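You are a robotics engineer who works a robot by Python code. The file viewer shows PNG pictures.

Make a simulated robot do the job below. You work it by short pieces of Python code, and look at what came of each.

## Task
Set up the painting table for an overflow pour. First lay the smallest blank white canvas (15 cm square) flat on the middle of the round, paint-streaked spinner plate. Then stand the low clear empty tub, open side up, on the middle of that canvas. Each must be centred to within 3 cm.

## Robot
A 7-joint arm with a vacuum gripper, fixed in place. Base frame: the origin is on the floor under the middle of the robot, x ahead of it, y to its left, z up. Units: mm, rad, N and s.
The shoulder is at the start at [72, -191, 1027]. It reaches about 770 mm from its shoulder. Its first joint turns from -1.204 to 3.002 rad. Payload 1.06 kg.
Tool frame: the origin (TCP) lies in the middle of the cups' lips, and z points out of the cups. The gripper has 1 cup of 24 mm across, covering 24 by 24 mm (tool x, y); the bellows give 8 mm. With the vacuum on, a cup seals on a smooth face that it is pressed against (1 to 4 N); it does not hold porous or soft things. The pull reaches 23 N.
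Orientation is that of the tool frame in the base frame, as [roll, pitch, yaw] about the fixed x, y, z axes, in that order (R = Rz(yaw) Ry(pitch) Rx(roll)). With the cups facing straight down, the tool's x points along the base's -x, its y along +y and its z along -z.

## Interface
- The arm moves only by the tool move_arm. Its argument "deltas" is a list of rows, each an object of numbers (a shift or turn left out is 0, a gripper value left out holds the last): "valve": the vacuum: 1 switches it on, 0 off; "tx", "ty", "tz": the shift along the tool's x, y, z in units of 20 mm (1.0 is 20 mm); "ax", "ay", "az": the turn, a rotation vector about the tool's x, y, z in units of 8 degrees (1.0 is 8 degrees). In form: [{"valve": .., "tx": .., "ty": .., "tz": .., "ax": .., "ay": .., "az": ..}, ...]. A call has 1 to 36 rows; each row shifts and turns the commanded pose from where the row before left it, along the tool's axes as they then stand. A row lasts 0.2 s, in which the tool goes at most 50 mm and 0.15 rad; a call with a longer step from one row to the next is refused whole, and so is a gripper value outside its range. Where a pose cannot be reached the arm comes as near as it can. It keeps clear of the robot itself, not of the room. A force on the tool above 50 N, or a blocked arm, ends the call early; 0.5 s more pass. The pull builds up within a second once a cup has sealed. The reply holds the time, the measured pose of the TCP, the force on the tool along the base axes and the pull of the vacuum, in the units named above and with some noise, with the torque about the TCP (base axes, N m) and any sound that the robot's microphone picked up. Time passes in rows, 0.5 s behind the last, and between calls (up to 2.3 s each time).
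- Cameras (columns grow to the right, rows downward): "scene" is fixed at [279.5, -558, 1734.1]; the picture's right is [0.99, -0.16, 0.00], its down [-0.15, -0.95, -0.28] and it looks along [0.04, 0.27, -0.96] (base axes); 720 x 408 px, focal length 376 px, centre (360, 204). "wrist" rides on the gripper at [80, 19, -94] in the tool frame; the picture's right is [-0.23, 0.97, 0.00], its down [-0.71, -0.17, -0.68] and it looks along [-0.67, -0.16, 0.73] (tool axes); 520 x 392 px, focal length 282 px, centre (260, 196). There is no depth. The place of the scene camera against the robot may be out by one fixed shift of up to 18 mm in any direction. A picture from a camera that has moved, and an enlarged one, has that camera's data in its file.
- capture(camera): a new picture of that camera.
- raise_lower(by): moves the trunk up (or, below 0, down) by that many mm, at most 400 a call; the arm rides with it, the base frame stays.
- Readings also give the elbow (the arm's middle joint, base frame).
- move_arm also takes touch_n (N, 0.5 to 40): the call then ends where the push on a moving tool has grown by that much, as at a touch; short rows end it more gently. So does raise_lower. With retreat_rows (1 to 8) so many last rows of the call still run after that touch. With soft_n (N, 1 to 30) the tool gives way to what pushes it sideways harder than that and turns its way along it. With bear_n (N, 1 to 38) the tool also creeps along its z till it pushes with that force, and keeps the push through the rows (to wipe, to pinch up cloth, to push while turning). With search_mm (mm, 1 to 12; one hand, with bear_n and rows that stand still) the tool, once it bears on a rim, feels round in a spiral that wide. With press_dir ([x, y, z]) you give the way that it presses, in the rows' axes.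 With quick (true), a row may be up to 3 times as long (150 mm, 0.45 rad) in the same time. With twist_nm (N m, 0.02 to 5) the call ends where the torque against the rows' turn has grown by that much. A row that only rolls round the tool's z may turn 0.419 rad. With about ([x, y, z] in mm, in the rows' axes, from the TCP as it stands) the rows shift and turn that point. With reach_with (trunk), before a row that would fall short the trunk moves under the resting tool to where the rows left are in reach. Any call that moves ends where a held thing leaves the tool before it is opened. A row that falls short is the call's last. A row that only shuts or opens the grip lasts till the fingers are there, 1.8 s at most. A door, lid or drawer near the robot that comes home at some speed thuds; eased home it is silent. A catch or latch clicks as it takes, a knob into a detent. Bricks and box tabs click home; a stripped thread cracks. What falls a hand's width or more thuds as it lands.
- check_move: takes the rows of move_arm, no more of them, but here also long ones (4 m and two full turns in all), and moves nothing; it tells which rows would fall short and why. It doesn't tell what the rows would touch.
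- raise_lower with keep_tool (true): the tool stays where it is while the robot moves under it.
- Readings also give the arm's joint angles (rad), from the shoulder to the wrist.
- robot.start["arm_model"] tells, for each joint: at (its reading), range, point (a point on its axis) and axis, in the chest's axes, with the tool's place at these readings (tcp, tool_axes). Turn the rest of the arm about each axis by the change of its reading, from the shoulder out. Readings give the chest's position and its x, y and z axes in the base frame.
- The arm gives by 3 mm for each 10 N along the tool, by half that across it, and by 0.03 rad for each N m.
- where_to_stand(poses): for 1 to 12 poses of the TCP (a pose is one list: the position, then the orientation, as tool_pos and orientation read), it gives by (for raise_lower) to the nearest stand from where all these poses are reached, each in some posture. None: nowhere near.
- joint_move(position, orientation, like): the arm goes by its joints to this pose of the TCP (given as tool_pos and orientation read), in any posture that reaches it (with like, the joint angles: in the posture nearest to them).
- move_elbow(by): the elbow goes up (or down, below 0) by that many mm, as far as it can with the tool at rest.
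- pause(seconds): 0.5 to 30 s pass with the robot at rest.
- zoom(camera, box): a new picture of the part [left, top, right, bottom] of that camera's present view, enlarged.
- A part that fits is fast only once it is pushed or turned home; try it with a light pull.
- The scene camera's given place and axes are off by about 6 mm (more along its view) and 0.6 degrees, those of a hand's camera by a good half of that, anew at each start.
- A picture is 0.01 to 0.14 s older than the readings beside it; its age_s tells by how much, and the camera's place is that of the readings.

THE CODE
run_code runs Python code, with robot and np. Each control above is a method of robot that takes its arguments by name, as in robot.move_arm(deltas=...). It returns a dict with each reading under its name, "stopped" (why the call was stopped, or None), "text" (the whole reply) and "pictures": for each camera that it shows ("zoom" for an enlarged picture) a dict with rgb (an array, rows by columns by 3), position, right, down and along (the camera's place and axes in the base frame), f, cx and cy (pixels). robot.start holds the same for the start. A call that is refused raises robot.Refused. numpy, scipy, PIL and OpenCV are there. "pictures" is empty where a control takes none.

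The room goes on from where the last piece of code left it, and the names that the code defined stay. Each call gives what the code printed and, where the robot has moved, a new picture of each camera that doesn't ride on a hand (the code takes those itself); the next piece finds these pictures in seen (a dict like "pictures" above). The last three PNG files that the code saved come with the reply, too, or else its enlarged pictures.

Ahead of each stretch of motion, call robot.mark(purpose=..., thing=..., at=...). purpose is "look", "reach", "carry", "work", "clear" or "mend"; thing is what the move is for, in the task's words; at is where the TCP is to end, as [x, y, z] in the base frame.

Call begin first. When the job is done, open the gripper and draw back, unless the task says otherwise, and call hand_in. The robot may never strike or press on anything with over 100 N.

Request:
begin()

```text
The code runs in /workdir/runs/start0.
time_s: 0.0
tool_pos: [397.6, 24.1, 1016.0]
orientation: [3.141, 0.0, -3.141]
wrist_force: [-0.3, -0.4, -0.5]
wrist_torque: [-0.04, -0.02, 0.01]
pull: 0.1
joint angles: [2.258, 0.208, -1.166, 1.487, -1.466, 2.011, -1.812]
elbow: [366.2, -226.6, 1077.0]
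trunk travel left (down, up): [-321.0, 172.0]
chest position: [55.0, 0.6, 1037.1]
chest axes: [[0.8511, 0.0002, -0.525], [-0.0002, 1.0, 0.0], [0.525, 0.0001, 0.8511]]
at 0 s; pictures: scene
```

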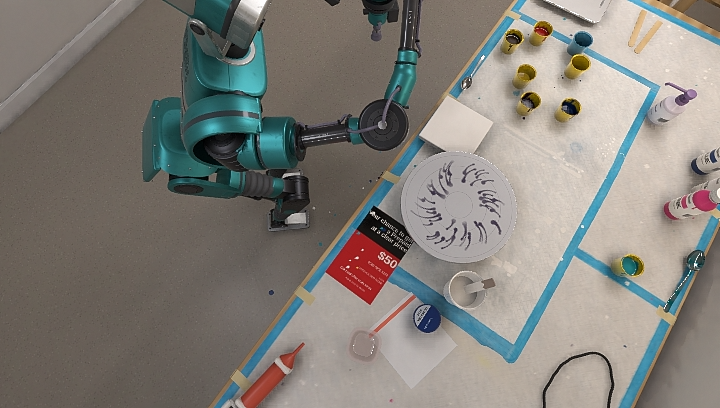

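```python
from PIL import Image
s=robot.start
for k,v in s.items():
    if k!='pictures': print(k,v)
for k,v in s['pictures'].items():
    print(k,{a:b for a,b in v.items() if a!='rgb'})
def sv(p,name):
    Image.fromarray(np.asarray(p['rgb']).astype('uint8')).save(name)
z1=robot.zoom(camera='scene',box=[380,70,580,280]); print(z1['text'])
sv(z1['pictures']['zoom'],'z1.png')
z2=robot.zoom(camera='scene',box=[320,260,520,400]); sv(z2['pictures']['zoom'],'z2.png')
w=robot.capture(camera='wrist'); sv(w['pictures']['wrist'],'w0.png')
print({a:b for a,b in w['pictures']['wrist'].items() if a!='rgb'})
```

```text
stopped None
text time_s: 0.0
tool_pos: [397.6, 24.1, 1016.0]
orientation: [3.141, 0.0, -3.141]
wrist_force: [-0.3, -0.4, -0.5]
wrist_torque: [-0.04, -0.02, 0.01]
pull: 0.1
joint angles: [2.258, 0.208, -1.166, 1.487, -1.466, 2.011, -1.812]
elbow: [366.2, -226.6, 1077.0]
trunk travel left (down, up): [-321.0, 172.0]
chest position: [55.0, 0.6, 1037.1]
chest axes: [[0.8511, 0.0002, -0.525], [-0.0002, 1.0, 0.0], [0.525, 0.0001, 0.8511]]
time_s 0.0
tool_pos [397.6, 24.1, 1016.0]
orientation [3.141, 0.0, -3.141]
wrist_force [-0.3, -0.4, -0.5]
wrist_torque [-0.04, -0.02, 0.01]
pull 0.1
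joint angles [2.258, 0.208, -1.166, 1.487, -1.466, 2.011, -1.812]
elbow [366.2, -226.6, 1077.0]
trunk travel left (down, up) [-321.0, 172.0]
chest position [55.0, 0.6, 1037.1]
chest axes [[0.8511, 0.0002, -0.525], [-0.0002, 1.0, 0.0], [0.525, 0.0001, 0.8511]]
arm_model {'at': [2.25793, 0.20682, -1.16588, 1.48702, -1.4659, 2.00992, -1.81148], 'range': [[-1.15192, 2.96706], [-0.40143, 2.56563], [-2.56563, 2.56563], [0.03491, 2.51327], [-2.86234, 2.86234], [-2.00713, 2.00713], [-3.00197, 3.00197]], 'point': [[20.0, -124.4, 0.0], [20.0, -191.4, 0.0], [88.5, -210.0, 56.2], [245.2, -227.5, 199.4], [263.5, -157.2, 258.5], [206.8, 23.3, 318.0], [235.8, 23.3, 271.2]], 'axis': [[0.0, -1.0, 0.0], [0.6343, 0.0, -0.7731], [0.7566, -0.2054, 0.6208], [-0.6456, -0.3855, 0.6592], [-0.0403, 0.8792, 0.4747], [-0.826, 0.238, -0.5109], [0.526, -0.0003, -0.8505]], 'slides': [False, False, False, False, False, False, False], 'tcp': [303.1, 23.3, 162.4], 'tool_axes': [[-0.8505, -0.0003, -0.526], [-0.0001, 1.0, -0.0004], [0.526, -0.0003, -0.8505]]}
scene {'position': array([ 279.5, -558. , 1734.1]), 'right': array([ 0.9874, -0.1581,  0.    ]), 'down': array([-0.152 , -0.949 , -0.2762]), 'along': array([ 0.0437,  0.2727, -0.9611]), 'f': 376.1, 'cx': 360.0, 'cy': 204.0, 'age_s': 0.022}
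wrist {'position': array([ 317.8,   43.2, 1110.4]), 'right': array([ 2.341e-01,  9.723e-01, -1.000e-04]), 'down': array([ 0.7065, -0.1701,  0.6869]), 'along': array([ 0.6678, -0.1609, -0.7268]), 'f': 281.8, 'cx': 260.0, 'cy': 196.0, 'age_s': 0.044}
1.94 times; it has an f, cx and cy of its own
{'position': array([ 317.8,   43.2, 1110.4]), 'right': array([ 2.341e-01,  9.723e-01, -1.000e-04]), 'down': array([ 0.7065, -0.1701,  0.6869]), 'along': array([ 0.6678, -0.1609, -0.7268]), 'f': 281.8, 'cx': 260.0, 'cy': 196.0, 'age_s': 0.044}
at 0 s; pictures: z1.png, z2.png, w0.png
```

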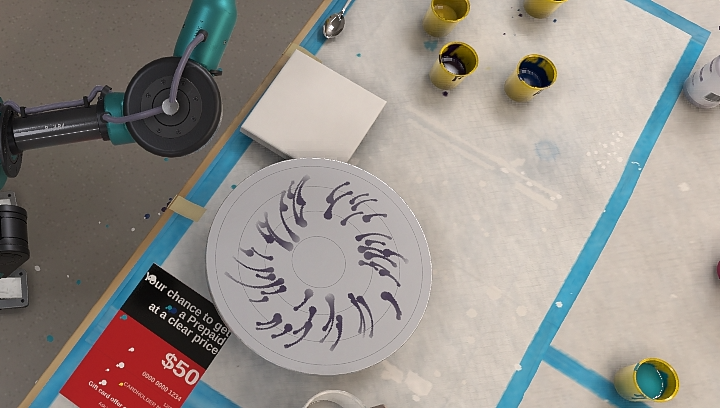

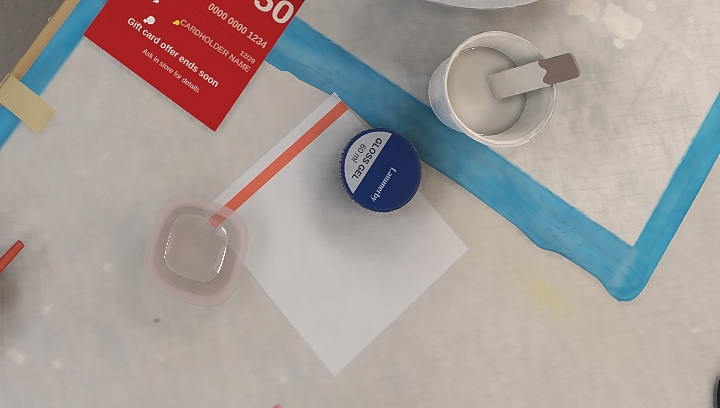

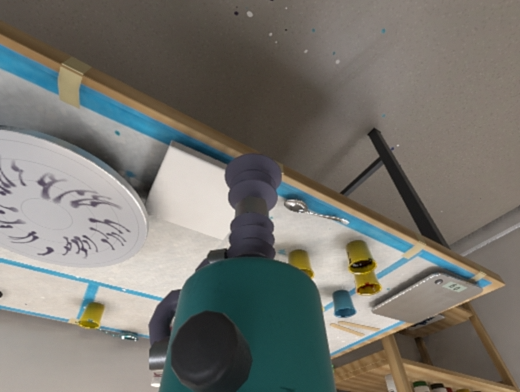

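```python
def zm(cam,box,name=None):
    r=robot.zoom(camera=cam,box=box); p=r['pictures']['zoom']
    if name: sv(p,name)
    print(name,p['rgb'].shape,{a:b for a,b in p.items() if a!='rgb'})
    return p
zc=zm('scene',[400,85,520,165],'zc.png')
zt=zm('scene',[325,315,405,375],'zt.png')
wc=zm('wrist',[110,120,290,256],'wc.png')
```

```text
zc.png (408, 720, 3) {'position': array([ 279.5, -558. , 1734.1]), 'right': array([ 0.9874, -0.1581,  0.    ]), 'down': array([-0.152 , -0.949 , -0.2762]), 'along': array([ 0.0437,  0.2727, -0.9611]), 'f': 1918.2, 'cx': -150.0, 'cy': 606.9, 'age_s': 0.022}
zt.png (408, 720, 3) {'position': array([ 279.5, -558. , 1734.1]), 'right': array([ 0.9874, -0.1581,  0.    ]), 'down': array([-0.152 , -0.949 , -0.2762]), 'along': array([ 0.0437,  0.2727, -0.9611]), 'f': 2557.6, 'cx': 326.0, 'cy': -754.8, 'age_s': 0.022}
wc.png (392, 520, 3) {'position': array([ 317.8,   43.2, 1110.4]), 'right': array([ 2.341e-01,  9.723e-01, -1.000e-04]), 'down': array([ 0.7065, -0.1701,  0.6869]), 'along': array([ 0.6678, -0.1609, -0.7268]), 'f': 812.3, 'cx': 432.9, 'cy': 219.1, 'age_s': 0.044}
at 0 s; pictures: zc.png, zt.png, wc.png
```

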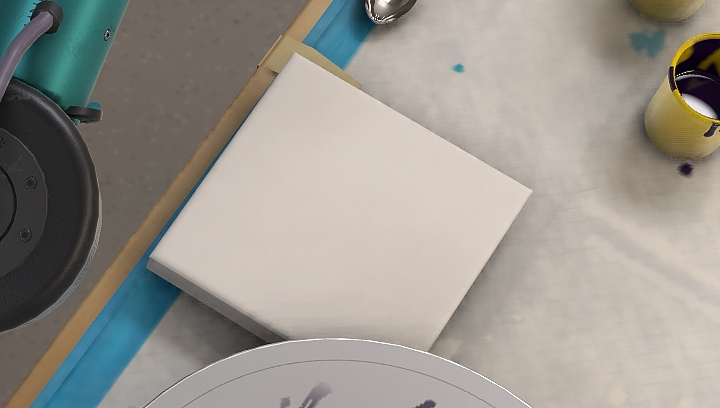

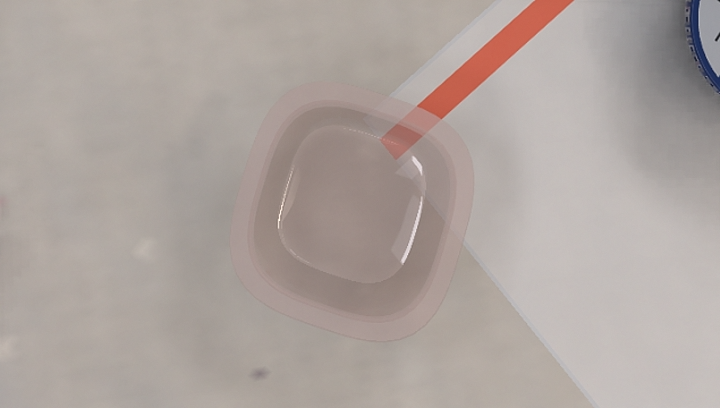

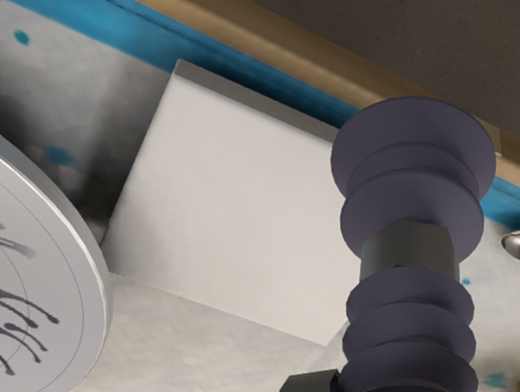

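```python
def ray(p,u,v):
    d=np.array(p['along'])+np.array(p['right'])*(u-p['cx'])/p['f']+np.array(p['down'])*(v-p['cy'])/p['f']
    return np.array(p['position'],float),d/np.linalg.norm(d)
def atz(p,u,v,z):
    o,d=ray(p,u,v); return o+d*(z-o[2])/d[2]
def tri(*rs):
    A=np.zeros((3,3));b=np.zeros(3)
    for o,d in rs:
        M=np.eye(3)-np.outer(d,d);A+=M;b+=M@o
    x=np.linalg.solve(A,b)
    return x,[float(np.linalg.norm(np.cross(x-o,d))) for o,d in rs]
def proj(p,X):
    d=np.array(X)-p['position'];z=d@p['along']
    return np.array([p['cx']+p['f']*(d@p['right'])/z,p['cy']+p['f']*(d@p['down'])/z])
np.set_printoptions(precision=1,suppress=True)
print('C',tri(ray(zc,150,257),ray(wc,175,73)))
print('Cb',tri(ray(zc,147,267),ray(wc,179,59)))
print('B',tri(ray(zc,533,190),ray(wc,326,345)))
for z in (740,760,780,800,820):
    A,B,C=atz(zc,296,53,z),atz(zc,533,190,z),atz(zc,150,257,z)
    print(z,A,B,C,np.linalg.norm(A-B),np.linalg.norm(A-C),(B+C)/2)
zs=zm('scene',[390,140,530,275],'zs.png')
ws=zm('wrist',[0,110,200,280],'ws.png')
zf=zm('scene',[480,0,720,136],'zf.png')
```

```text
C (array([ 505.7, -123.5,  785.8]), [9.098038332641456, 9.098038332641613])
Cb (array([ 505.4, -123.9,  774.5]), [9.397803411484958, 9.39780341148481])
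B (array([ 721.8, -120. ,  785.1]), [9.43692153102102, 9.43692153102103])
740 [637.2  17.2 740. ] [752.  -91.7 740. ] [526.  -98.4 740. ] 158.23602349345498 160.40321948301604 [639. -95. 740.]
760 [630.1   5.6 760. ] [ 742.5 -101.1  760. ] [ 521.1 -107.6  760. ] 155.05252035506956 157.17611517795595 [ 631.8 -104.3  760. ]
780 [622.9  -5.9 780. ] [ 733.  -110.5  780. ] [ 516.1 -116.9  780. ] 151.86901721668383 153.94901087289577 [ 624.6 -113.7  780. ]
800 [615.7 -17.5 800. ] [ 723.5 -119.8  800. ] [ 511.2 -126.1  800. ] 148.68551407829827 150.72190656783562 [ 617.3 -123.   800. ]
820 [608.5 -29.1 820. ] [ 714.  -129.2  820. ] [ 506.2 -135.4  820. ] 145.50201093991274 147.4948022627754 [ 610.1 -132.3  820. ]
zs.png (408, 720, 3) {'position': array([ 279.5, -558. , 1734.1]), 'right': array([ 1. , -0.2,  0. ]), 'down': array([-0.2, -0.9, -0.3]), 'along': array([ 0. ,  0.3, -1. ]), 'f': 1136.7, 'cx': 57.8, 'cy': 193.4, 'age_s': 0.022}
ws.png (392, 520, 3) {'position': array([ 317.8,   43.2, 1110.4]), 'right': array([ 0.2,  1. , -0. ]), 'down': array([ 0.7, -0.2,  0.7]), 'along': array([ 0.7, -0.2, -0.7]), 'f': 649.8, 'cx': 599.5, 'cy': 198.3, 'age_s': 0.044}
zf.png (408, 720, 3) {'position': array([ 279.5, -558. , 1734.1]), 'right': array([ 1. , -0.2,  0. ]), 'down': array([-0.2, -0.9, -0.3]), 'along': array([ 0. ,  0.3, -1. ]), 'f': 1128.4, 'cx': -360.0, 'cy': 612.0, 'age_s': 0.022}
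at 0 s; pictures: zs.png, ws.png, zf.png
```

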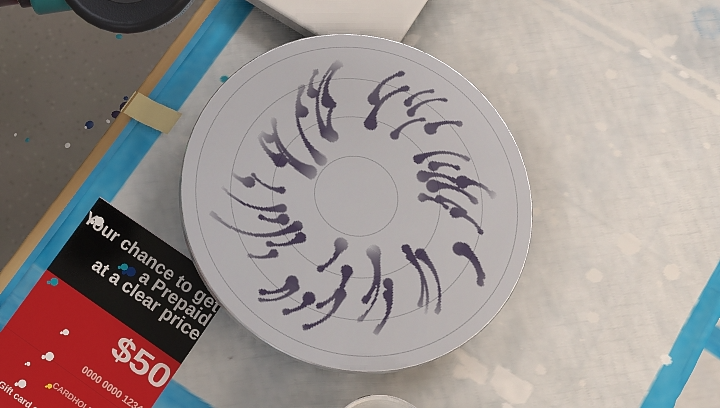

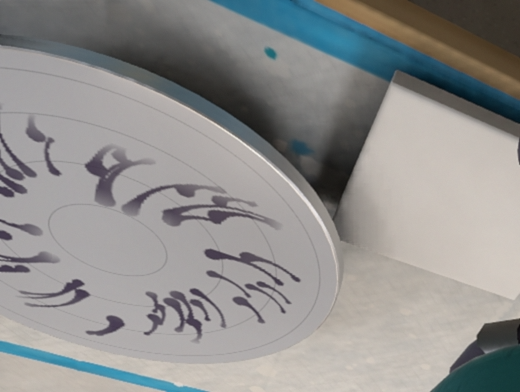

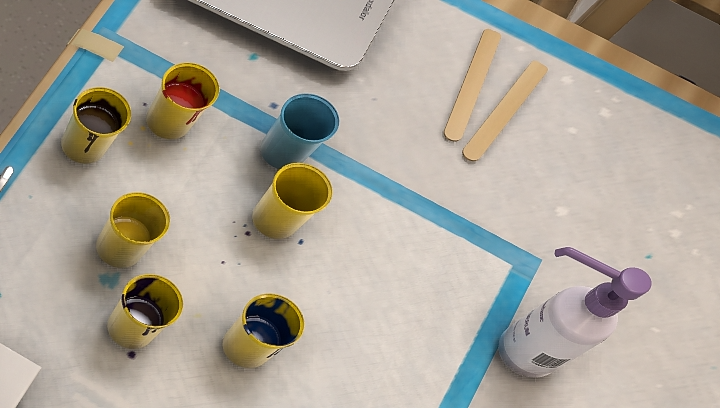

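```python
np.set_printoptions(precision=3,suppress=True)
sc=robot.start['pictures']['scene']
print(proj(sc,[397.6,24.1,1016]))
zg=zm('scene',[340,0,420,68],'zg.png')
print(proj(zg,[397.6,24.1,1016]),proj(zg,[397.6,24.1,1066]))
print('cup in wc',proj(wc,[397.6,24.1,1016]))
print('plate',tri(ray(zs,355,196),ray(ws,108,239)))
print('blob',tri(ray(zs,224,78),ray(ws,270,53)))
```

```text
[370.825  40.174]
zg.png (408, 720, 3) {'position': array([ 279.5, -558. , 1734.1]), 'right': array([ 0.987, -0.158,  0.   ]), 'down': array([-0.152, -0.949, -0.276]), 'along': array([ 0.044,  0.273, -0.961]), 'f': 2256.7, 'cx': 240.0, 'cy': 1224.0, 'age_s': 0.022}
[304.953 240.998] [308.825 143.724]
cup in wc [433.678 185.199]
plate (array([ 556.238, -343.622,  820.196]), [9.713620417725968, 9.71362041772581])
blob (array([ 482.297, -200.419,  762.13 ]), [9.187181864625785, 9.187181864625693])
at 0 s; pictures: zg.png
```

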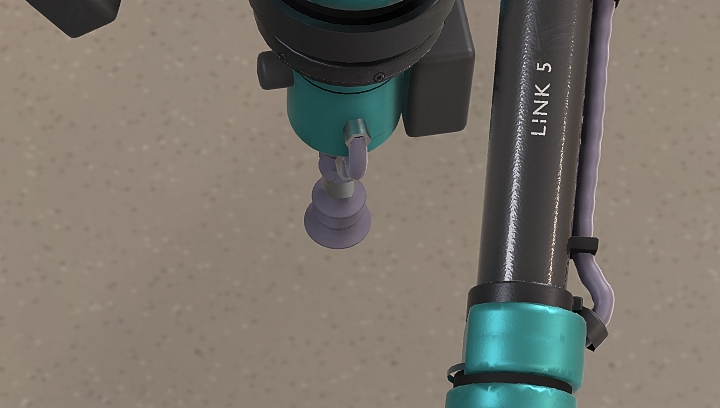

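```python
from scipy.spatial.transform import Rotation as Rot
from scipy.optimize import least_squares
def Rtool(o): return Rot.from_euler('xyz',o).as_matrix()
R0=Rtool(robot.start['orientation'])
for p in (wc,ws): p['kind']='w'; p['Rt']=R0
for p in (zc,zt,zs,zf,zg,sc): p['kind']='s'
def corr(p,c):
    q=dict(p)
    if p.get('kind','s')=='s':
        dp=c[0:3]; dR=Rot.from_rotvec(c[3:6]).as_matrix()
    else:
        dp=p['Rt']@c[6:9]; dR=Rot.from_rotvec(p['Rt']@c[9:12]).as_matrix()
    q['position']=np.array(p['position'])+dp
    for k in('right','down','along'): q[k]=dR@np.array(p[k])
    return q
known=[(zg,(337.5,222),[397.6,24.1,1016]),(wc,(413.5,159),[397.6,24.1,1016])]
pts={'C':[(zc,(150,257)),(wc,(175,73))],'Cb':[(zc,(147,267)),(wc,(179,59))],'B':[(zc,(533,190)),(wc,(326,345))],
     'P':[(zs,(355,196)),(ws,(108,239))],'blob':[(zs,(224,78)),(ws,(270,53))]}
def bundle():
    names=list(pts)
    X0=np.array([tri(*[ray(p,*uv) for p,uv in pts[n]])[0] for n in names]).ravel()
    sig=np.array([10,10,11,.008,.008,.008,3,3,3,.005,.005,.005])
    def res(x):
        c=x[:12]*sig; r=list(x[:12])
        for p,uv,X in known: r+=list((proj(corr(p,c),X)-uv)/3)
        for i,n in enumerate(names):
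            for p,uv in pts[n]: r+=list((proj(corr(p,c),x[12+3*i:15+3*i])-uv)/2)
        return np.array(r)
    s=least_squares(res,np.r_[np.zeros(12),X0])
    print('cost',s.cost,'maxres',np.abs(s.fun[12:]).max())
    return s.x[:12]*sig,{n:s.x[12+3*i:15+3*i] for i,n in enumerate(names)}
cal,PX=bundle(); print(cal); print(PX)
zcv=(PX['C'][2]+PX['B'][2])/2
q=corr(zc,cal);A,B,C=atz(q,296,53,zcv),atz(q,533,190,zcv),atz(q,150,257,zcv);D=B+C-A
print(A,B,C,D,np.linalg.norm(A-B),np.linalg.norm(A-C),(B+C)/2)
q=corr(zs,cal);P=PX['P']
for uv in[(181,195),(533,215),(340,34),(365,371)]:
    X=atz(q,*uv,P[2]);print(X,np.linalg.norm(X-P))
print('D from plate centre',np.linalg.norm((D-P)[:2]))
q=corr(zt,cal)
for z in (760,780,800): print(atz(q,352,204,z),atz(q,353,212,z))
wd=zm('wrist',[120,175,180,220],'wd.png')
```

```text
cost 2.3078503914273663 maxres 0.3286765591512051
[-9.18  -0.976 -4.901 -0.001  0.003  0.002 -3.077  2.246 -2.993 -0.
 -0.001 -0.001]
{'C': array([ 501.013, -123.666,  785.426]), 'Cb': array([ 500.682, -124.129,  773.957]), 'B': array([ 712.947, -119.103,  788.653]), 'P': array([ 551.49 , -343.372,  820.273]), 'blob': array([ 478.098, -201.017,  760.804])}
[605.201 -15.264 787.04 ] [ 713.884 -118.227  787.04 ] [ 500.259 -124.601  787.04 ] [ 608.942 -227.564  787.04 ] 149.7106637378119 151.5499343498701 [ 607.072 -121.414  787.04 ]
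[ 409.488 -319.643  820.273] 143.97108001323386
[ 693.4   -382.23   820.273] 147.1337064143387
[ 572.315 -198.846  820.273] 146.018192736222
[ 526.937 -485.721  820.273] 144.45140080633124
D from plate centre 129.275256812287
[ 264.719 -637.194  760.   ] [ 264.644 -639.888  760.   ]
[ 264.834 -635.579  780.   ] [ 264.761 -638.218  780.   ]
[ 264.95  -633.965  800.   ] [ 264.879 -636.549  800.   ]
wd.png (392, 520, 3) {'position': array([ 317.8,   43.2, 1110.4]), 'right': array([ 0.234,  0.972, -0.   ]), 'down': array([ 0.707, -0.17 ,  0.687]), 'along': array([ 0.668, -0.161, -0.727]), 'f': 2442.4, 'cx': 1213.3, 'cy': 183.0, 'age_s': 0.044}
at 0 s; pictures: wd.png
```

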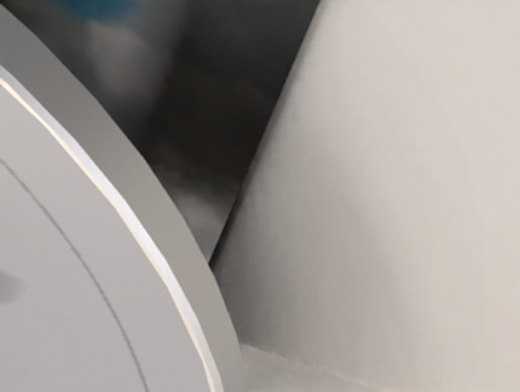

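```python
from scipy.interpolate import splprep, splev
state={'pos':np.array(robot.start['tool_pos']),'R':R0}
def upd(r):
    state['pos']=np.array(r['tool_pos']);state['R']=Rtool(r['orientation']);print(r['text']);return r
def Rdown(yaw=0): return Rot.from_euler('z',yaw).as_matrix()@np.diag([-1.,1,-1])
def rows_from(poses,valve=None,p=None,R=None):
    p=state['pos'].copy() if p is None else p;R=state['R'].copy() if R is None else R;rows=[]
    for P_,Rn in poses:
        t=R.T@(np.array(P_)-p)/20; a=np.degrees(Rot.from_matrix(R.T@Rn).as_rotvec())/8
        d=dict(tx=t[0],ty=t[1],tz=t[2],ax=a[0],ay=a[1],az=a[2]);d={k:float(v) for k,v in d.items()}
        if valve is not None:d['valve']=valve
        rows.append(d);p=np.array(P_,float);R=Rn
    return rows
route=[[607,-121,840],[607,-121,785],[615,-90,795],[615,-90,880],[551,-343,880],[551,-343,838],[551,-343,930],[265,-637,900],[265,-637,770],[265,-637,930],[551,-343,930],[551,-343,840],[500,-300,1000]]
r=robot.check_move(deltas=rows_from([(p,Rdown()) for p in route]));print(r)
print(robot.where_to_stand(poses=[list(p)+[np.pi,0,np.pi] for p in route[:12]]))
zo=zm('scene',[200,240,500,408],'zo.png')
```

```text
{'stopped': None, 'text': 'would fall short: row 7, 8, 9, 10, 11, 12 (row 7: joint 7 at its end (1 is at the shoulder); short by 11.0 mm and 0.0 rad; another posture of the arm reaches the last pose; with reach_with the robot looks for a place from which the rows are in reach)', 'would fall short': 'row 7, 8, 9, 10, 11, 12 (row 7: joint 7 at its end (1 is at the shoulder); short by 11.0 mm and 0.0 rad; another posture of the arm reaches the last pose; with reach_with the robot looks for a place from which the rows are in reach)', 'pictures': {}}
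{'stopped': None, 'text': 'by: -100.0', 'by': -100.0, 'pictures': {}}
zo.png (408, 720, 3) {'position': array([ 279.5, -558. , 1734.1]), 'right': array([ 0.987, -0.158,  0.   ]), 'down': array([-0.152, -0.949, -0.276]), 'along': array([ 0.044,  0.273, -0.961]), 'f': 902.7, 'cx': 384.0, 'cy': -81.6, 'age_s': 0.022}
at 0 s; pictures: scene, zo.png
```

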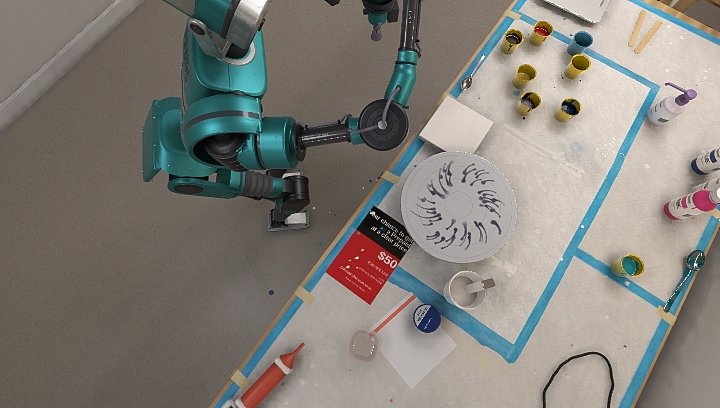

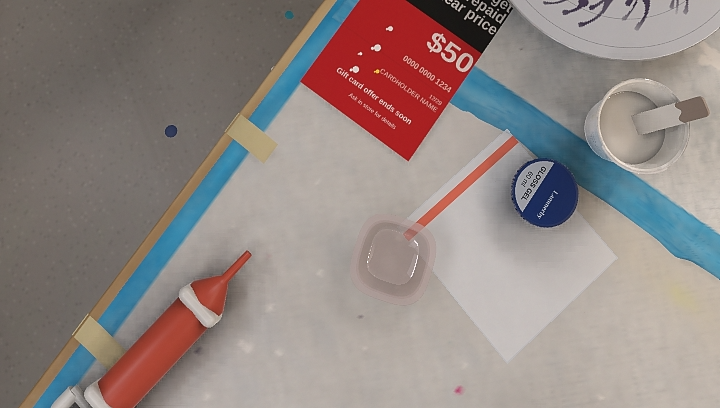

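```python
for y1,y2,y3 in[(-.3,-1.0,-.7),(-.5,-1.2,-.9),(-.5,-1.2,-1.2),(-.7,-1.4,-1.0)]:
    ys=[y1]*7+[y2]*3+[y3]*3
    r=robot.check_move(deltas=rows_from([(p,Rdown(y)) for p,y in zip(route,ys)]));print(y1,y2,y3,r['text'])
```

```text
-0.3 -1.0 -0.7 every row is in reach
-0.5 -1.2 -0.9 every row is in reach
-0.5 -1.2 -1.2 every row is in reach
-0.7 -1.4 -1.0 every row is in reach
at 0 s; pictures: scene
```

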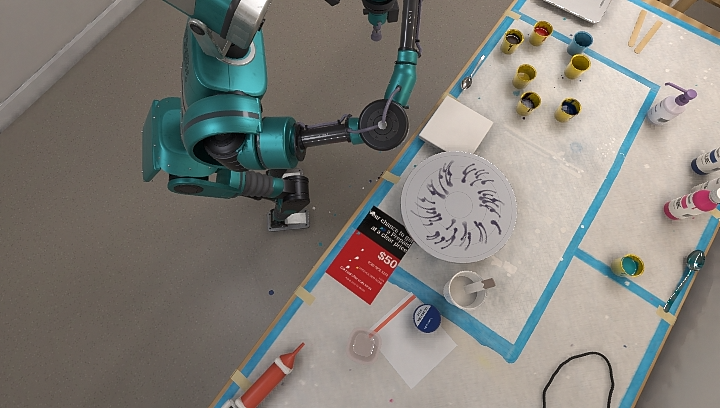

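```python
from scipy.interpolate import BSpline
from scipy.spatial.transform import Slerp
def path(ctrl,yaw,vmax=38,nmin=3):
    """smooth B-spline from the present pose through control points, eased at both ends"""
    c=np.array([state['pos']]+[np.array(x,float) for x in ctrl]);k=min(2,len(c)-1)
    t=np.r_[[0]*k,np.linspace(0,1,len(c)-k+1),[1]*k]
    pp=BSpline(t,c,k)(np.linspace(0,1,600));L=np.r_[0,np.cumsum(np.linalg.norm(np.diff(pp,axis=0),axis=1))]
    R1=Rdown(yaw);ang=np.linalg.norm(Rot.from_matrix(state['R'].T@R1).as_rotvec())
    n=int(max(nmin,np.ceil(1.5*L[-1]/vmax),np.ceil(1.5*ang/0.13)))
    u=np.arange(1,n+1)/n;s=3*u**2-2*u**3
    sl=Slerp([0,1],Rot.from_matrix([state['R'],R1]))
    return [(np.array([np.interp(si*L[-1],L,pp[:,j]) for j in range(3)]),sl(min(si,1)).as_matrix()) for si in s]
def wcap(name=None,box=None):
    p=robot.capture(camera='wrist')['pictures']['wrist'] if box is None else robot.zoom(camera='wrist',box=box)['pictures']['zoom']
    p['kind']='w';p['Rt']=state['R'].copy()
    if name: sv(p,name)
    return p
robot.mark(purpose='reach',thing='smallest blank white canvas',at=[607,-121,786])
r=upd(robot.move_arm(deltas=rows_from(path([[607,-121,950],[607,-121,830]],-0.5),valve=0)))
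w1=wcap('w1.png')
s1=zm('scene',[390,50,550,170],'s1.png')
```

```text
time_s: 3.2
tool_pos: [607.7, -119.7, 829.7]
orientation: [-3.139, 0.002, 2.644]
wrist_force: [0.2, -0.6, -0.8]
wrist_torque: [0.01, -0.02, 0.02]
pull: 0.1
joint angles: [2.131, 0.328, -1.662, 0.75, -1.504, 1.517, -2.224]
elbow: [367.7, -261.5, 1024.6]
joints allow a turn about the tool's z of: [5.236, -0.698]
trunk travel left (down, up): [-321.0, 172.0]
chest position: [55.1, 0.6, 1037.1]
chest axes: [[0.8511, 0.0, -0.525], [0.0, 1.0, 0.0], [0.525, 0.0, 0.8511]]
s1.png (408, 720, 3) {'position': array([ 279.5, -558. , 1734.1]), 'right': array([ 0.987, -0.158,  0.   ]), 'down': array([-0.152, -0.949, -0.276]), 'along': array([ 0.044,  0.273, -0.961]), 'f': 1278.8, 'cx': -14.0, 'cy': 523.6, 'age_s': 0.02}
at 3 s; pictures: scene, w1.png, s1.png
```

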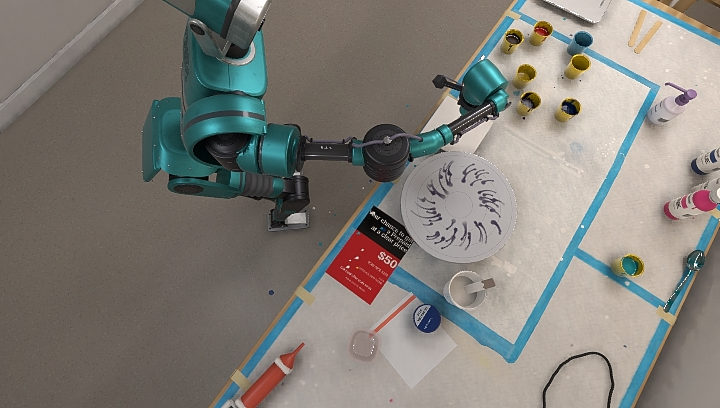

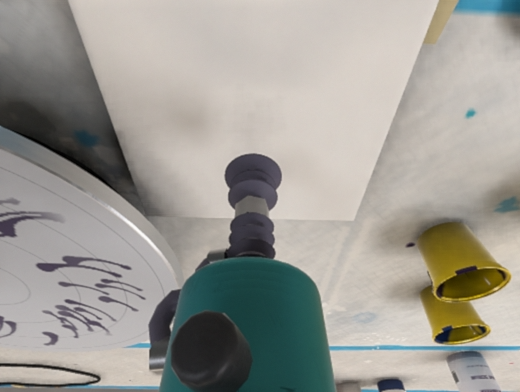

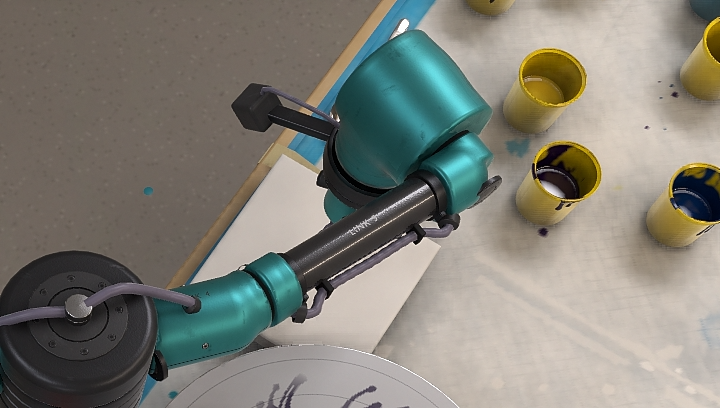

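```python
w1a=wcap('w1a.png',[40,110,200,230]); w1b=wcap('w1b.png',[320,90,520,260])
pts['B'].append((w1,(354.5,221)))
pts['dot1']=[(zc,(459,68)),(w1,(470,113))]
pts['dot2']=[(zc,(686,170)),(w1,(410,244.5))]
cal,PX=bundle(); print(cal); print(PX)
q=corr(w1,cal)
for uv in[(354.5,221),(438,0),(77,0),(138,197),(147,216)]: print(uv,atz(q,*uv,786))
```

```text
cost 2.827487409798449 maxres 0.5241390786969191
[-8.81  -0.243 -5.593 -0.001  0.003  0.002 -3.521  1.832 -2.73  -0.003
  0.    -0.003]
{'C': array([ 501.206, -122.986,  784.548]), 'Cb': array([ 500.88 , -123.436,  773.046]), 'B': array([ 713.605, -117.876,  786.78 ]), 'P': array([ 551.915, -342.56 ,  818.847]), 'blob': array([ 478.355, -200.283,  759.763]), 'dot1': array([706.477, -20.839, 754.833]), 'dot2': array([ 816.042, -105.14 ,  756.537])}
(354.5, 221) [ 713.975 -117.268  786.   ]
(438, 0) [615.137 -24.2   786.   ]
(77, 0) [ 516.152 -134.129  786.   ]
(138, 197) [ 593.451 -214.539  786.   ]
(147, 216) [ 608.188 -226.609  786.   ]
at 3 s; pictures: w1a.png, w1b.png
```

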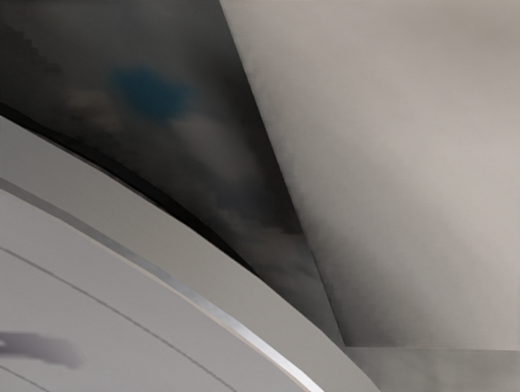

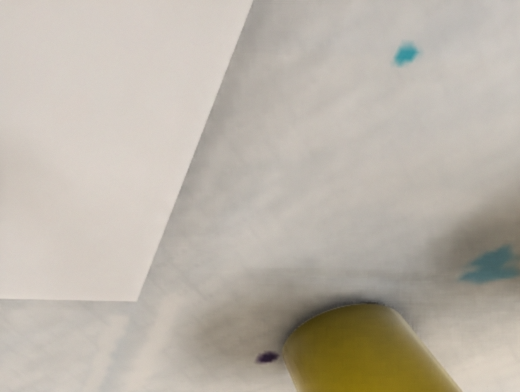

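```python
def line(to,yaw,step=5):
    p=state['pos'];to=np.array(to,float);n=int(np.ceil(np.linalg.norm(to-p)/step))
    return [(p+(to-p)*i/n,Rdown(yaw)) for i in range(1,n+1)]
r=upd(robot.move_arm(deltas=rows_from(line([607,-120.5,768],-0.5),valve=1),touch_n=3))
w2=wcap('w2.png')
```

```text
time_s: 5.8
tool_pos: [607.2, -122.4, 789.1]
orientation: [3.139, -0.003, 2.635]
wrist_force: [-0.2, -0.9, 0.8]
wrist_torque: [-0.03, 0.0, -0.01]
pull: 22.6
joint angles: [2.059, 0.326, -1.667, 0.735, -1.522, 1.445, -2.227]
elbow: [365.0, -261.2, 1005.7]
joints allow a turn about the tool's z of: [5.236, -0.698]
trunk travel left (down, up): [-321.0, 172.0]
chest position: [55.0, 0.6, 1037.1]
chest axes: [[0.8511, 0.0, -0.525], [0.0, 1.0, 0.0], [0.525, 0.0, 0.8511]]
stopped in row 11: the force on the tool changed by as much as was asked; the commanded pose now lies on the row's line, as far along as the tool got
at 6 s; pictures: scene, w2.png
```

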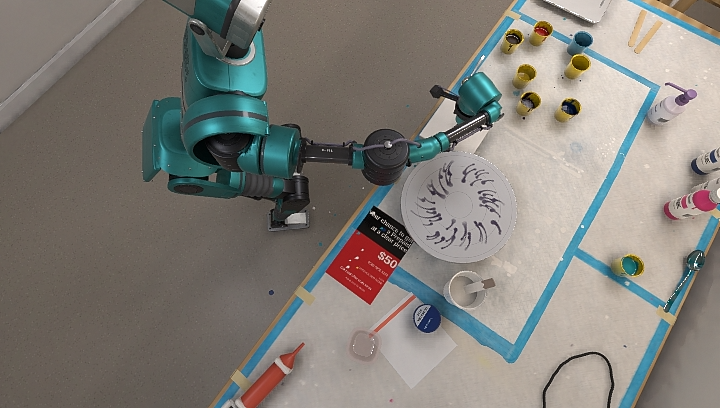

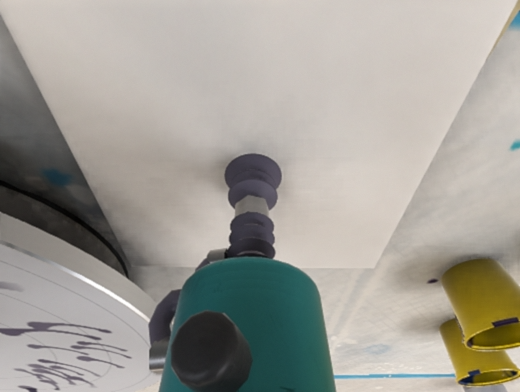

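```python
w2a=wcap('w2a.png',[0,170,220,336])
pts['B'].append((w2,(373.5,268)))
pts['dot2'].append((w2,(432.5,281)))
pts['D']=[(w1a,(345,347)),(w2,(131,266))]
cal,PX=bundle(); print(cal); print(PX)
import cv2
def overlay(p,curves,name):
    im=np.ascontiguousarray(p['rgb']).astype('uint8').copy();q=corr(p,cal)
    for X,col in curves:
        for x in X:
            if (np.array(x)-q['position'])@q['along']>10:
                u=proj(q,x)
                if np.abs(u).max()<5000: cv2.circle(im,(int(round(u[0])),int(round(u[1]))),1,col,-1)
    Image.fromarray(im).save(name)
def circ(c,r,z,n=200): return [np.array([c[0]+r*np.cos(a),c[1]+r*np.sin(a),z]) for a in np.linspace(0,2*np.pi,n)]
P=PX['P']
overlay(w2a,[(circ(P,146,P[2]),(255,0,0)),(circ(P,146,P[2]-10),(0,255,0)),(circ(P,146,P[2]-20),(0,0,255))],'o1.png')
overlay(w1,[(circ(P,146,P[2]),(255,0,0)),(circ(P,146,P[2]-10),(0,255,0)),(circ(P,146,P[2]-20),(0,0,255))],'o2.png')
```

```text
cost 3.695391318740095 maxres 0.8857773193499838
[-7.64   1.76  -8.636 -0.001  0.004  0.002 -3.425  2.018 -2.68  -0.002
 -0.    -0.002]
{'C': array([ 500.411, -122.627,  786.3  ]), 'Cb': array([ 500.08 , -123.076,  774.873]), 'B': array([ 711.315, -117.77 ,  789.326]), 'P': array([ 550.719, -341.249,  820.763]), 'blob': array([ 477.629, -199.581,  761.705]), 'dot1': array([703.936, -21.715, 757.831]), 'dot2': array([ 812.591, -105.516,  759.984]), 'D': array([ 603.693, -215.241,  796.653])}
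at 6 s; pictures: w2a.png, o1.png, o2.png
```

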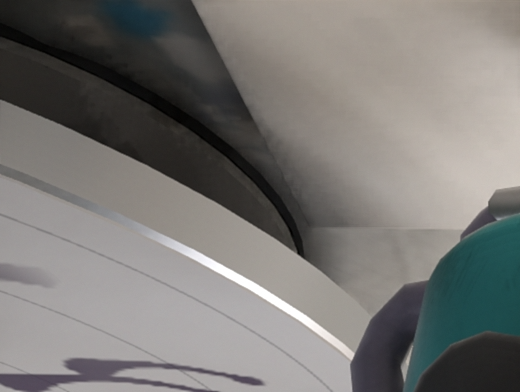

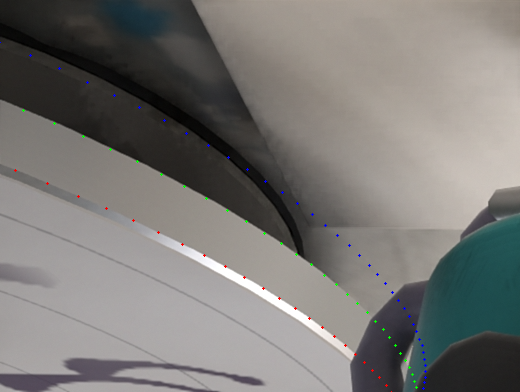

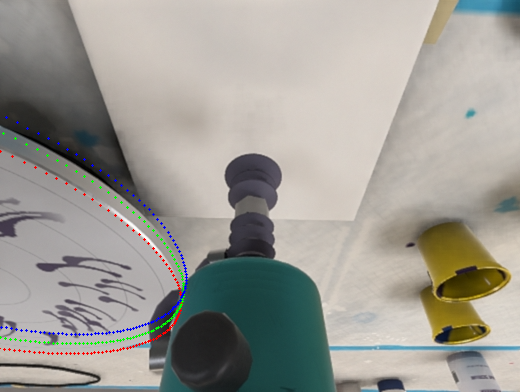

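```python
wp=[(607,-122,792),(608,-120,796),(612,-112,798),(617,-102,799),(621,-94,801),(623,-90,809),(623,-89,825),(623,-89,847),(622,-92,868),(618,-105,884),(611,-128,892),(602,-160,895),(592,-195,895),(582,-230,895),(572,-265,894),(563,-297,891),(556,-322,886),(552,-337,878),(551,-342,870),(551,-343,865)]
robot.mark(purpose='carry',thing='smallest blank white canvas',at=[551,-343,850])
r=upd(robot.move_arm(deltas=rows_from([(p,Rdown(-0.5)) for p in wp],valve=1)))
w3=wcap('w3.png')
s3=zm('scene',[390,140,530,275],'s3.png')
```

```text
time_s: 10.3
tool_pos: [550.3, -341.7, 865.8]
orientation: [-3.138, 0.002, 2.645]
wrist_force: [0.2, 0.8, -0.2]
wrist_torque: [0.01, 0.02, -0.04]
pull: 22.8
joint angles: [2.192, 0.908, -1.614, 1.049, -1.543, 1.6, -2.503]
elbow: [279.6, -407.9, 1041.3]
joints allow a turn about the tool's z of: [5.411, -0.349]
trunk travel left (down, up): [-321.0, 172.0]
chest position: [55.0, 0.5, 1037.1]
chest axes: [[0.8511, 0.0, -0.525], [0.0, 1.0, 0.0], [0.525, -0.0001, 0.8511]]
s3.png (408, 720, 3) {'position': array([ 279.5, -558. , 1734.1]), 'right': array([ 0.987, -0.158,  0.   ]), 'down': array([-0.152, -0.949, -0.276]), 'along': array([ 0.044,  0.273, -0.961]), 'f': 1136.7, 'cx': 57.8, 'cy': 193.4, 'age_s': 0.044}
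at 10 s; pictures: scene, w3.png, s3.png
```

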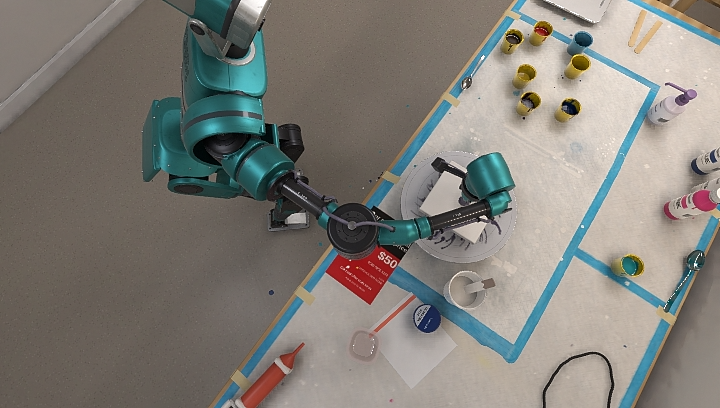

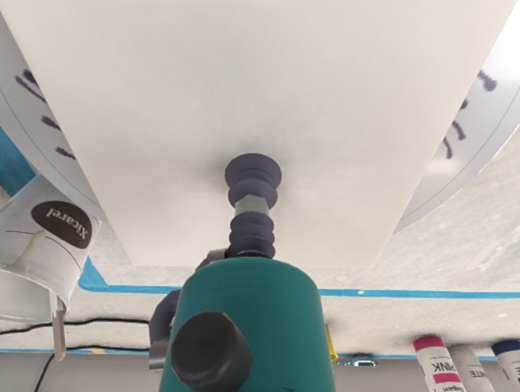

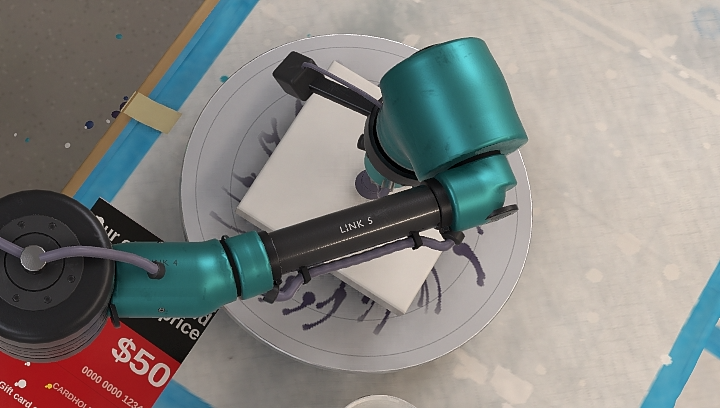

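```python
q=corr(s3,cal)
a,d,c=atz(q,336,61,866),atz(q,405,313,866),atz(q,237,207,866)
cc=(a+d)/2;print(a,d,c,cc,P,proj(q,state['pos']))
assert np.linalg.norm((cc-P)[:2])<8
r=upd(robot.move_arm(deltas=rows_from(line([550.5,-342,826],-0.5,step=4),valve=1),touch_n=3))
w4=wcap('w4.png')
s4=zm('scene',[410,155,510,255],'s4.png')
```

```text
[ 547.936 -238.036  866.   ] [ 553.892 -448.346  866.   ] [ 444.082 -346.074  866.   ] [ 550.914 -343.191  866.   ] [ 550.719 -341.249  820.763] [368.167 181.398]
time_s: 11.9
tool_pos: [551.6, -343.0, 849.8]
orientation: [3.136, -0.002, 2.643]
wrist_force: [0.4, 0.0, 1.3]
wrist_torque: [0.02, 0.02, 0.01]
pull: 23.0
joint angles: [2.157, 0.911, -1.613, 1.049, -1.541, 1.566, -2.506]
elbow: [277.8, -414.9, 1033.7]
joints allow a turn about the tool's z of: [5.411, -0.349]
trunk travel left (down, up): [-321.0, 172.0]
chest position: [55.0, 0.6, 1037.1]
chest axes: [[0.8511, 0.0, -0.525], [0.0, 1.0, 0.0], [0.525, 0.0, 0.8511]]
stopped in row 6: the force on the tool changed by as much as was asked; the commanded pose now lies on the row's line, as far along as the tool got
s4.png (408, 720, 3) {'position': array([ 279.5, -558. , 1734.1]), 'right': array([ 0.987, -0.158,  0.   ]), 'down': array([-0.152, -0.949, -0.276]), 'along': array([ 0.044,  0.273, -0.961]), 'f': 1534.6, 'cx': -48.0, 'cy': 199.9, 'age_s': 0.027}
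at 12 s; pictures: scene, w4.png, s4.png
```

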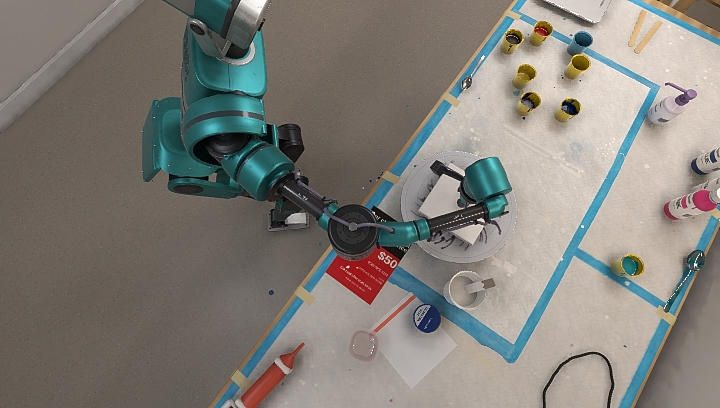

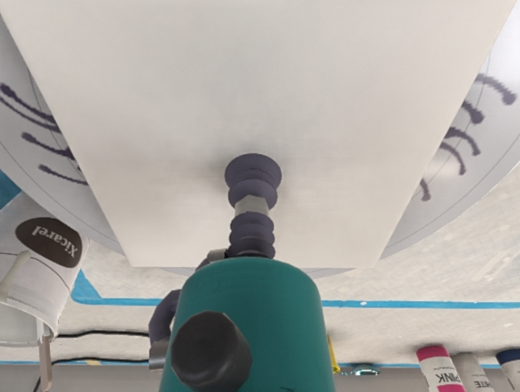

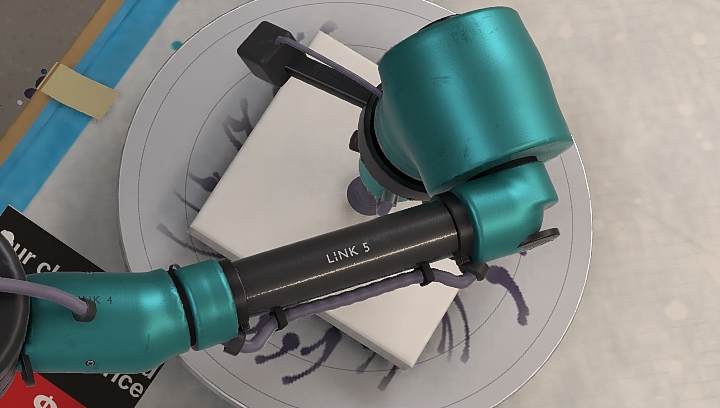

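```python
robot.mark(purpose='clear',thing='smallest blank white canvas',at=[551,-343,872])
p0=state['pos'].copy()
r=upd(robot.move_arm(deltas=[{'valve':0},{'valve':0},{'valve':0},{'valve':0,'tz':-0.3},{'valve':0,'tz':-0.8}]))
assert r['pull']<2
robot.mark(purpose='reach',thing='low clear empty tub',at=[265,-636,763])
rows=rows_from(path([[548,-346,925],[275,-626,935],[265,-636,845]],-1.25,vmax=42),valve=0)
ck=robot.check_move(deltas=rows);print(ck['text'])
assert 'every row' in ck['text']
r=upd(robot.move_arm(deltas=rows))
w5=wcap('w5.png')
s5=zm('scene',[390,140,530,275],'s5.png')
w5a=wcap('w5a.png',[140,10,380,190])
```

```text
time_s: 13.8
tool_pos: [552.8, -343.7, 872.5]
orientation: [3.136, -0.002, 2.643]
wrist_force: [0.0, 0.3, 0.2]
wrist_torque: [0.0, 0.01, 0.01]
pull: 0.0
joint angles: [2.197, 0.904, -1.6, 1.031, -1.541, 1.616, -2.517]
elbow: [281.4, -413.0, 1039.8]
joints allow a turn about the tool's z of: [5.411, -0.349]
trunk travel left (down, up): [-321.0, 172.0]
chest position: [55.1, 0.6, 1037.1]
chest axes: [[0.8511, 0.0, -0.525], [0.0, 1.0, 0.0], [0.525, 0.0, 0.8511]]
every row is in reach
time_s: 17.6
tool_pos: [262.8, -635.8, 844.7]
orientation: [-3.141, 0.003, 1.888]
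wrist_force: [0.1, 0.0, 1.0]
wrist_torque: [0.02, 0.02, 0.01]
pull: 0.1
joint angles: [2.217, 1.831, -1.618, 1.176, -1.611, 1.599, -2.541]
elbow: [22.6, -490.3, 1019.5]
joints allow a turn about the tool's z of: [5.585, -0.349]
trunk travel left (down, up): [-321.0, 172.0]
chest position: [55.1, 0.6, 1037.1]
chest axes: [[0.8511, 0.0, -0.525], [0.0, 1.0, 0.0], [0.525, 0.0, 0.8511]]
s5.png (408, 720, 3) {'position': array([ 279.5, -558. , 1734.1]), 'right': array([ 0.987, -0.158,  0.   ]), 'down': array([-0.152, -0.949, -0.276]), 'along': array([ 0.044,  0.273, -0.961]), 'f': 1136.7, 'cx': 57.8, 'cy': 193.4, 'age_s': 0.041}
at 18 s; pictures: scene, w5.png, s5.png, w5a.png
```

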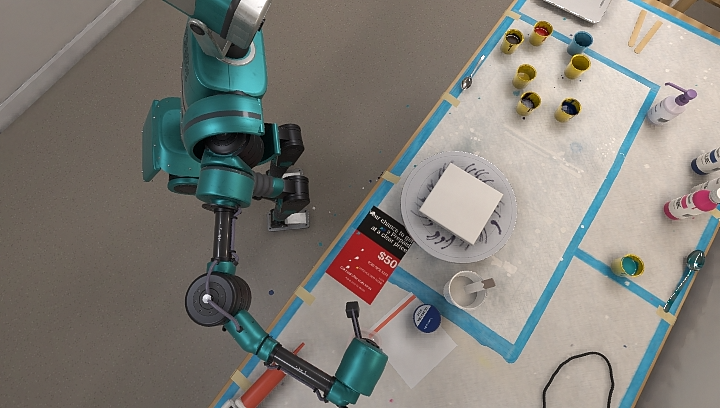

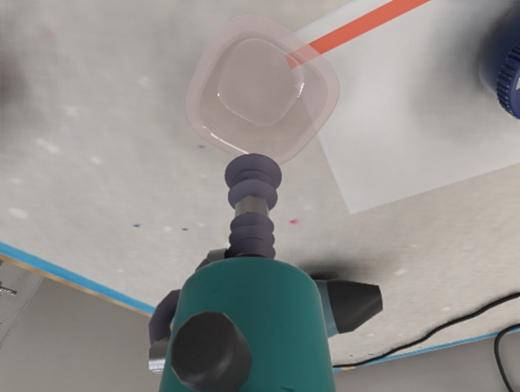

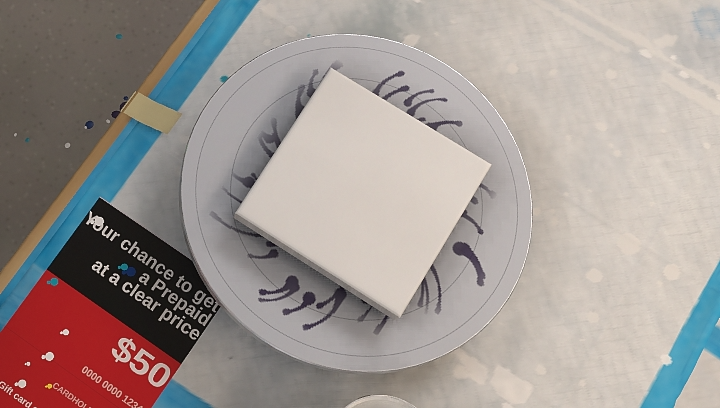

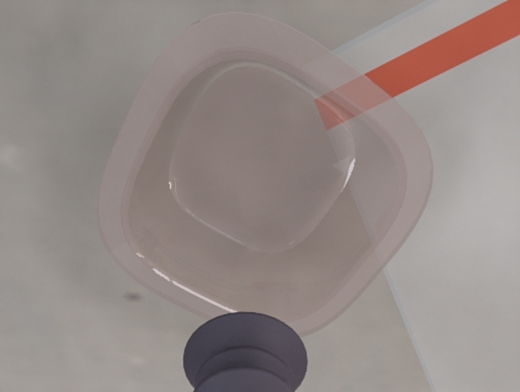

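```python
del pts['D']
pts['red1']=[(zt,(380,140)),(w5a,(314,101))]
pts['red2']=[(zt,(396,160)),(w5a,(326,129))]
pts['spot']=[(zt,(260,373)),(w5a,(132,297))]
pts['bag']=[(zo,(508,362)),(w5,(351,214))]
pts['pink']=[(zo,(459,390)),(w5,(294,222))]
known.append((s4,(366,197),[551.6,-343,850]))
cal,PX=bundle(); print(cal); print(PX)
q=corr(w5a,cal);qs=corr(zt,cal)
fl=[(240,62),(205,80),(180,130),(170,180),(185,215),(230,240),(275,251),(310,232),(340,195),(355,160),(340,115),(295,80)]
F=np.array([atz(q,*uv,762) for uv in fl]);print('floor wrist',cv2.minAreaRect(F[:,:2].astype('f4')))
fs=[(340,125),(305,140),(288,180),(279,225),(295,260),(335,277),(375,283),(402,265),(418,225),(425,185),(412,152),(378,133)]
F2=np.array([atz(qs,*uv,762) for uv in fs]);print('floor scene',cv2.minAreaRect(F2[:,:2].astype('f4')))
rw=[(230,12),(185,28),(145,75),(115,140),(98,210),(110,255),(170,303),(305,334),(350,305),(395,250),(425,200),(433,160),(415,115),(370,73),(300,33)]
rs=[(325,81),(285,92),(258,130),(238,190),(231,250),(245,290),(290,322),(380,342),(420,330),(448,290),(468,230),(475,170),(462,130),(425,105),(375,89)]
for z in (780,790,795,800,810):
    a=np.array([atz(q,*uv,z) for uv in rw]);b=np.array([atz(qs,*uv,z) for uv in rs])
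    print(z,cv2.minAreaRect(a[:,:2].astype('f4')),cv2.minAreaRect(b[:,:2].astype('f4')))
q=corr(s5,cal);K=np.array([atz(q,*uv,850) for uv in[(333,67),(492,165),(399,317),(236,212)]]);print(K,K.mean(0),PX['P'])
```

```text
cost 4.899818755304594 maxres 1.0449741760439981
[ -8.542   6.595 -12.632  -0.002   0.003  -0.     -3.752   1.969  -2.331
  -0.002  -0.001  -0.002]
{'C': array([ 500.039, -121.814,  787.44 ]), 'Cb': array([ 499.719, -122.263,  776.058]), 'B': array([ 710.077, -117.309,  790.137]), 'P': array([ 549.776, -339.15 ,  821.876]), 'blob': array([ 477.245, -198.294,  763.113]), 'dot1': array([702.539, -22.309, 759.525]), 'dot2': array([ 810.955, -105.333,  760.777]), 'red1': array([ 278.561, -610.043,  760.332]), 'red2': array([ 283.136, -617.616,  759.11 ]), 'spot': array([ 224.471, -678.957,  759.525]), 'bag': array([ 359.533, -741.899,  760.953]), 'pink': array([ 308.431, -758.775,  759.543])}
floor wrist ((265.1757507324219, -628.9794921875), (49.9326286315918, 50.10712814331055), 62.561710357666016)
floor scene ((265.4791259765625, -629.3630981445312), (49.792266845703125, 47.85154342651367), 69.11186218261719)
780 ((265.85443115234375, -631.4716186523438), (82.38533020019531, 82.86849975585938), 72.1544418334961) ((265.458984375, -629.5070190429688), (80.07273864746094, 80.42874145507812), 69.25018310546875)
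790 ((265.4175109863281, -626.798095703125), (77.25355529785156, 77.70668029785156), 72.15441131591797) ((265.5173645019531, -628.6775512695312), (79.22225189208984, 79.57447052001953), 69.25019836425781)
795 ((265.1990966796875, -624.46142578125), (74.68766021728516, 75.12574005126953), 72.1544418334961) ((265.5466003417969, -628.2627563476562), (78.7969741821289, 79.14730834960938), 69.25010681152344)
800 ((264.9805603027344, -622.1245727539062), (72.121826171875, 72.54485321044922), 72.15447998046875) ((265.5758056640625, -627.8480224609375), (78.3716812133789, 78.72015380859375), 69.25022888183594)
810 ((264.54364013671875, -617.451171875), (66.99010467529297, 67.38296508789062), 72.15438842773438) ((265.6341857910156, -627.0183715820312), (77.5212173461914, 77.86589050292969), 69.25015258789062)
[[ 548.802 -235.171  850.   ]
 [ 655.708 -337.946  850.   ]
 [ 552.65  -445.899  850.   ]
 [ 445.241 -343.537  850.   ]] [ 550.6   -340.638  850.   ] [ 549.776 -339.15   821.876]
at 18 s; pictures: none, as the robot has not moved
```

```python
robot.mark(purpose='reach',thing='low clear empty tub',at=[265.4,-629,762])
r=upd(robot.move_arm(deltas=rows_from(path([[265,-629,820],[265,-629,778]],-1.25,vmax=28),valve=0)))
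assert np.linalg.norm(state['pos'][:2]-[265.4,-629])<6
r=upd(robot.move_arm(deltas=rows_from(line([265.4,-629,750],-1.25,step=4),valve=1),touch_n=3))
w6=wcap('w6.png')
```

```text
time_s: 18.8
tool_pos: [267.4, -627.6, 779.0]
orientation: [-3.14, 0.001, 1.899]
wrist_force: [-0.3, 0.0, -0.5]
wrist_torque: [0.01, 0.01, 0.0]
pull: 0.1
joint angles: [2.147, 1.806, -1.822, 1.183, -1.491, 1.356, -2.527]
elbow: [28.9, -492.8, 1019.7]
joints allow a turn about the tool's z of: [5.411, -0.349]
trunk travel left (down, up): [-321.0, 172.0]
chest position: [55.0, 0.6, 1037.1]
chest axes: [[0.8511, 0.0, -0.525], [0.0, 1.0, 0.0], [0.525, 0.0, 0.8511]]
time_s: 20.5
tool_pos: [263.3, -629.2, 763.7]
orientation: [-3.141, 0.003, 1.886]
wrist_force: [-0.9, -0.6, 1.5]
wrist_torque: [-0.02, 0.01, -0.01]
pull: 22.6
joint angles: [2.126, 1.798, -1.868, 1.169, -1.456, 1.3, -2.531]
elbow: [29.4, -491.0, 1017.3]
joints allow a turn about the tool's z of: [5.411, -0.349]
trunk travel left (down, up): [-321.0, 172.0]
chest position: [55.0, 0.6, 1037.1]
chest axes: [[0.8511, 0.0, -0.525], [0.0, 1.0, 0.0], [0.525, 0.0, 0.8511]]
stopped in row 6: the force on the tool changed by as much as was asked; the commanded pose now lies on the row's line, as far along as the tool got
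at 20 s; pictures: scene, w6.png
```

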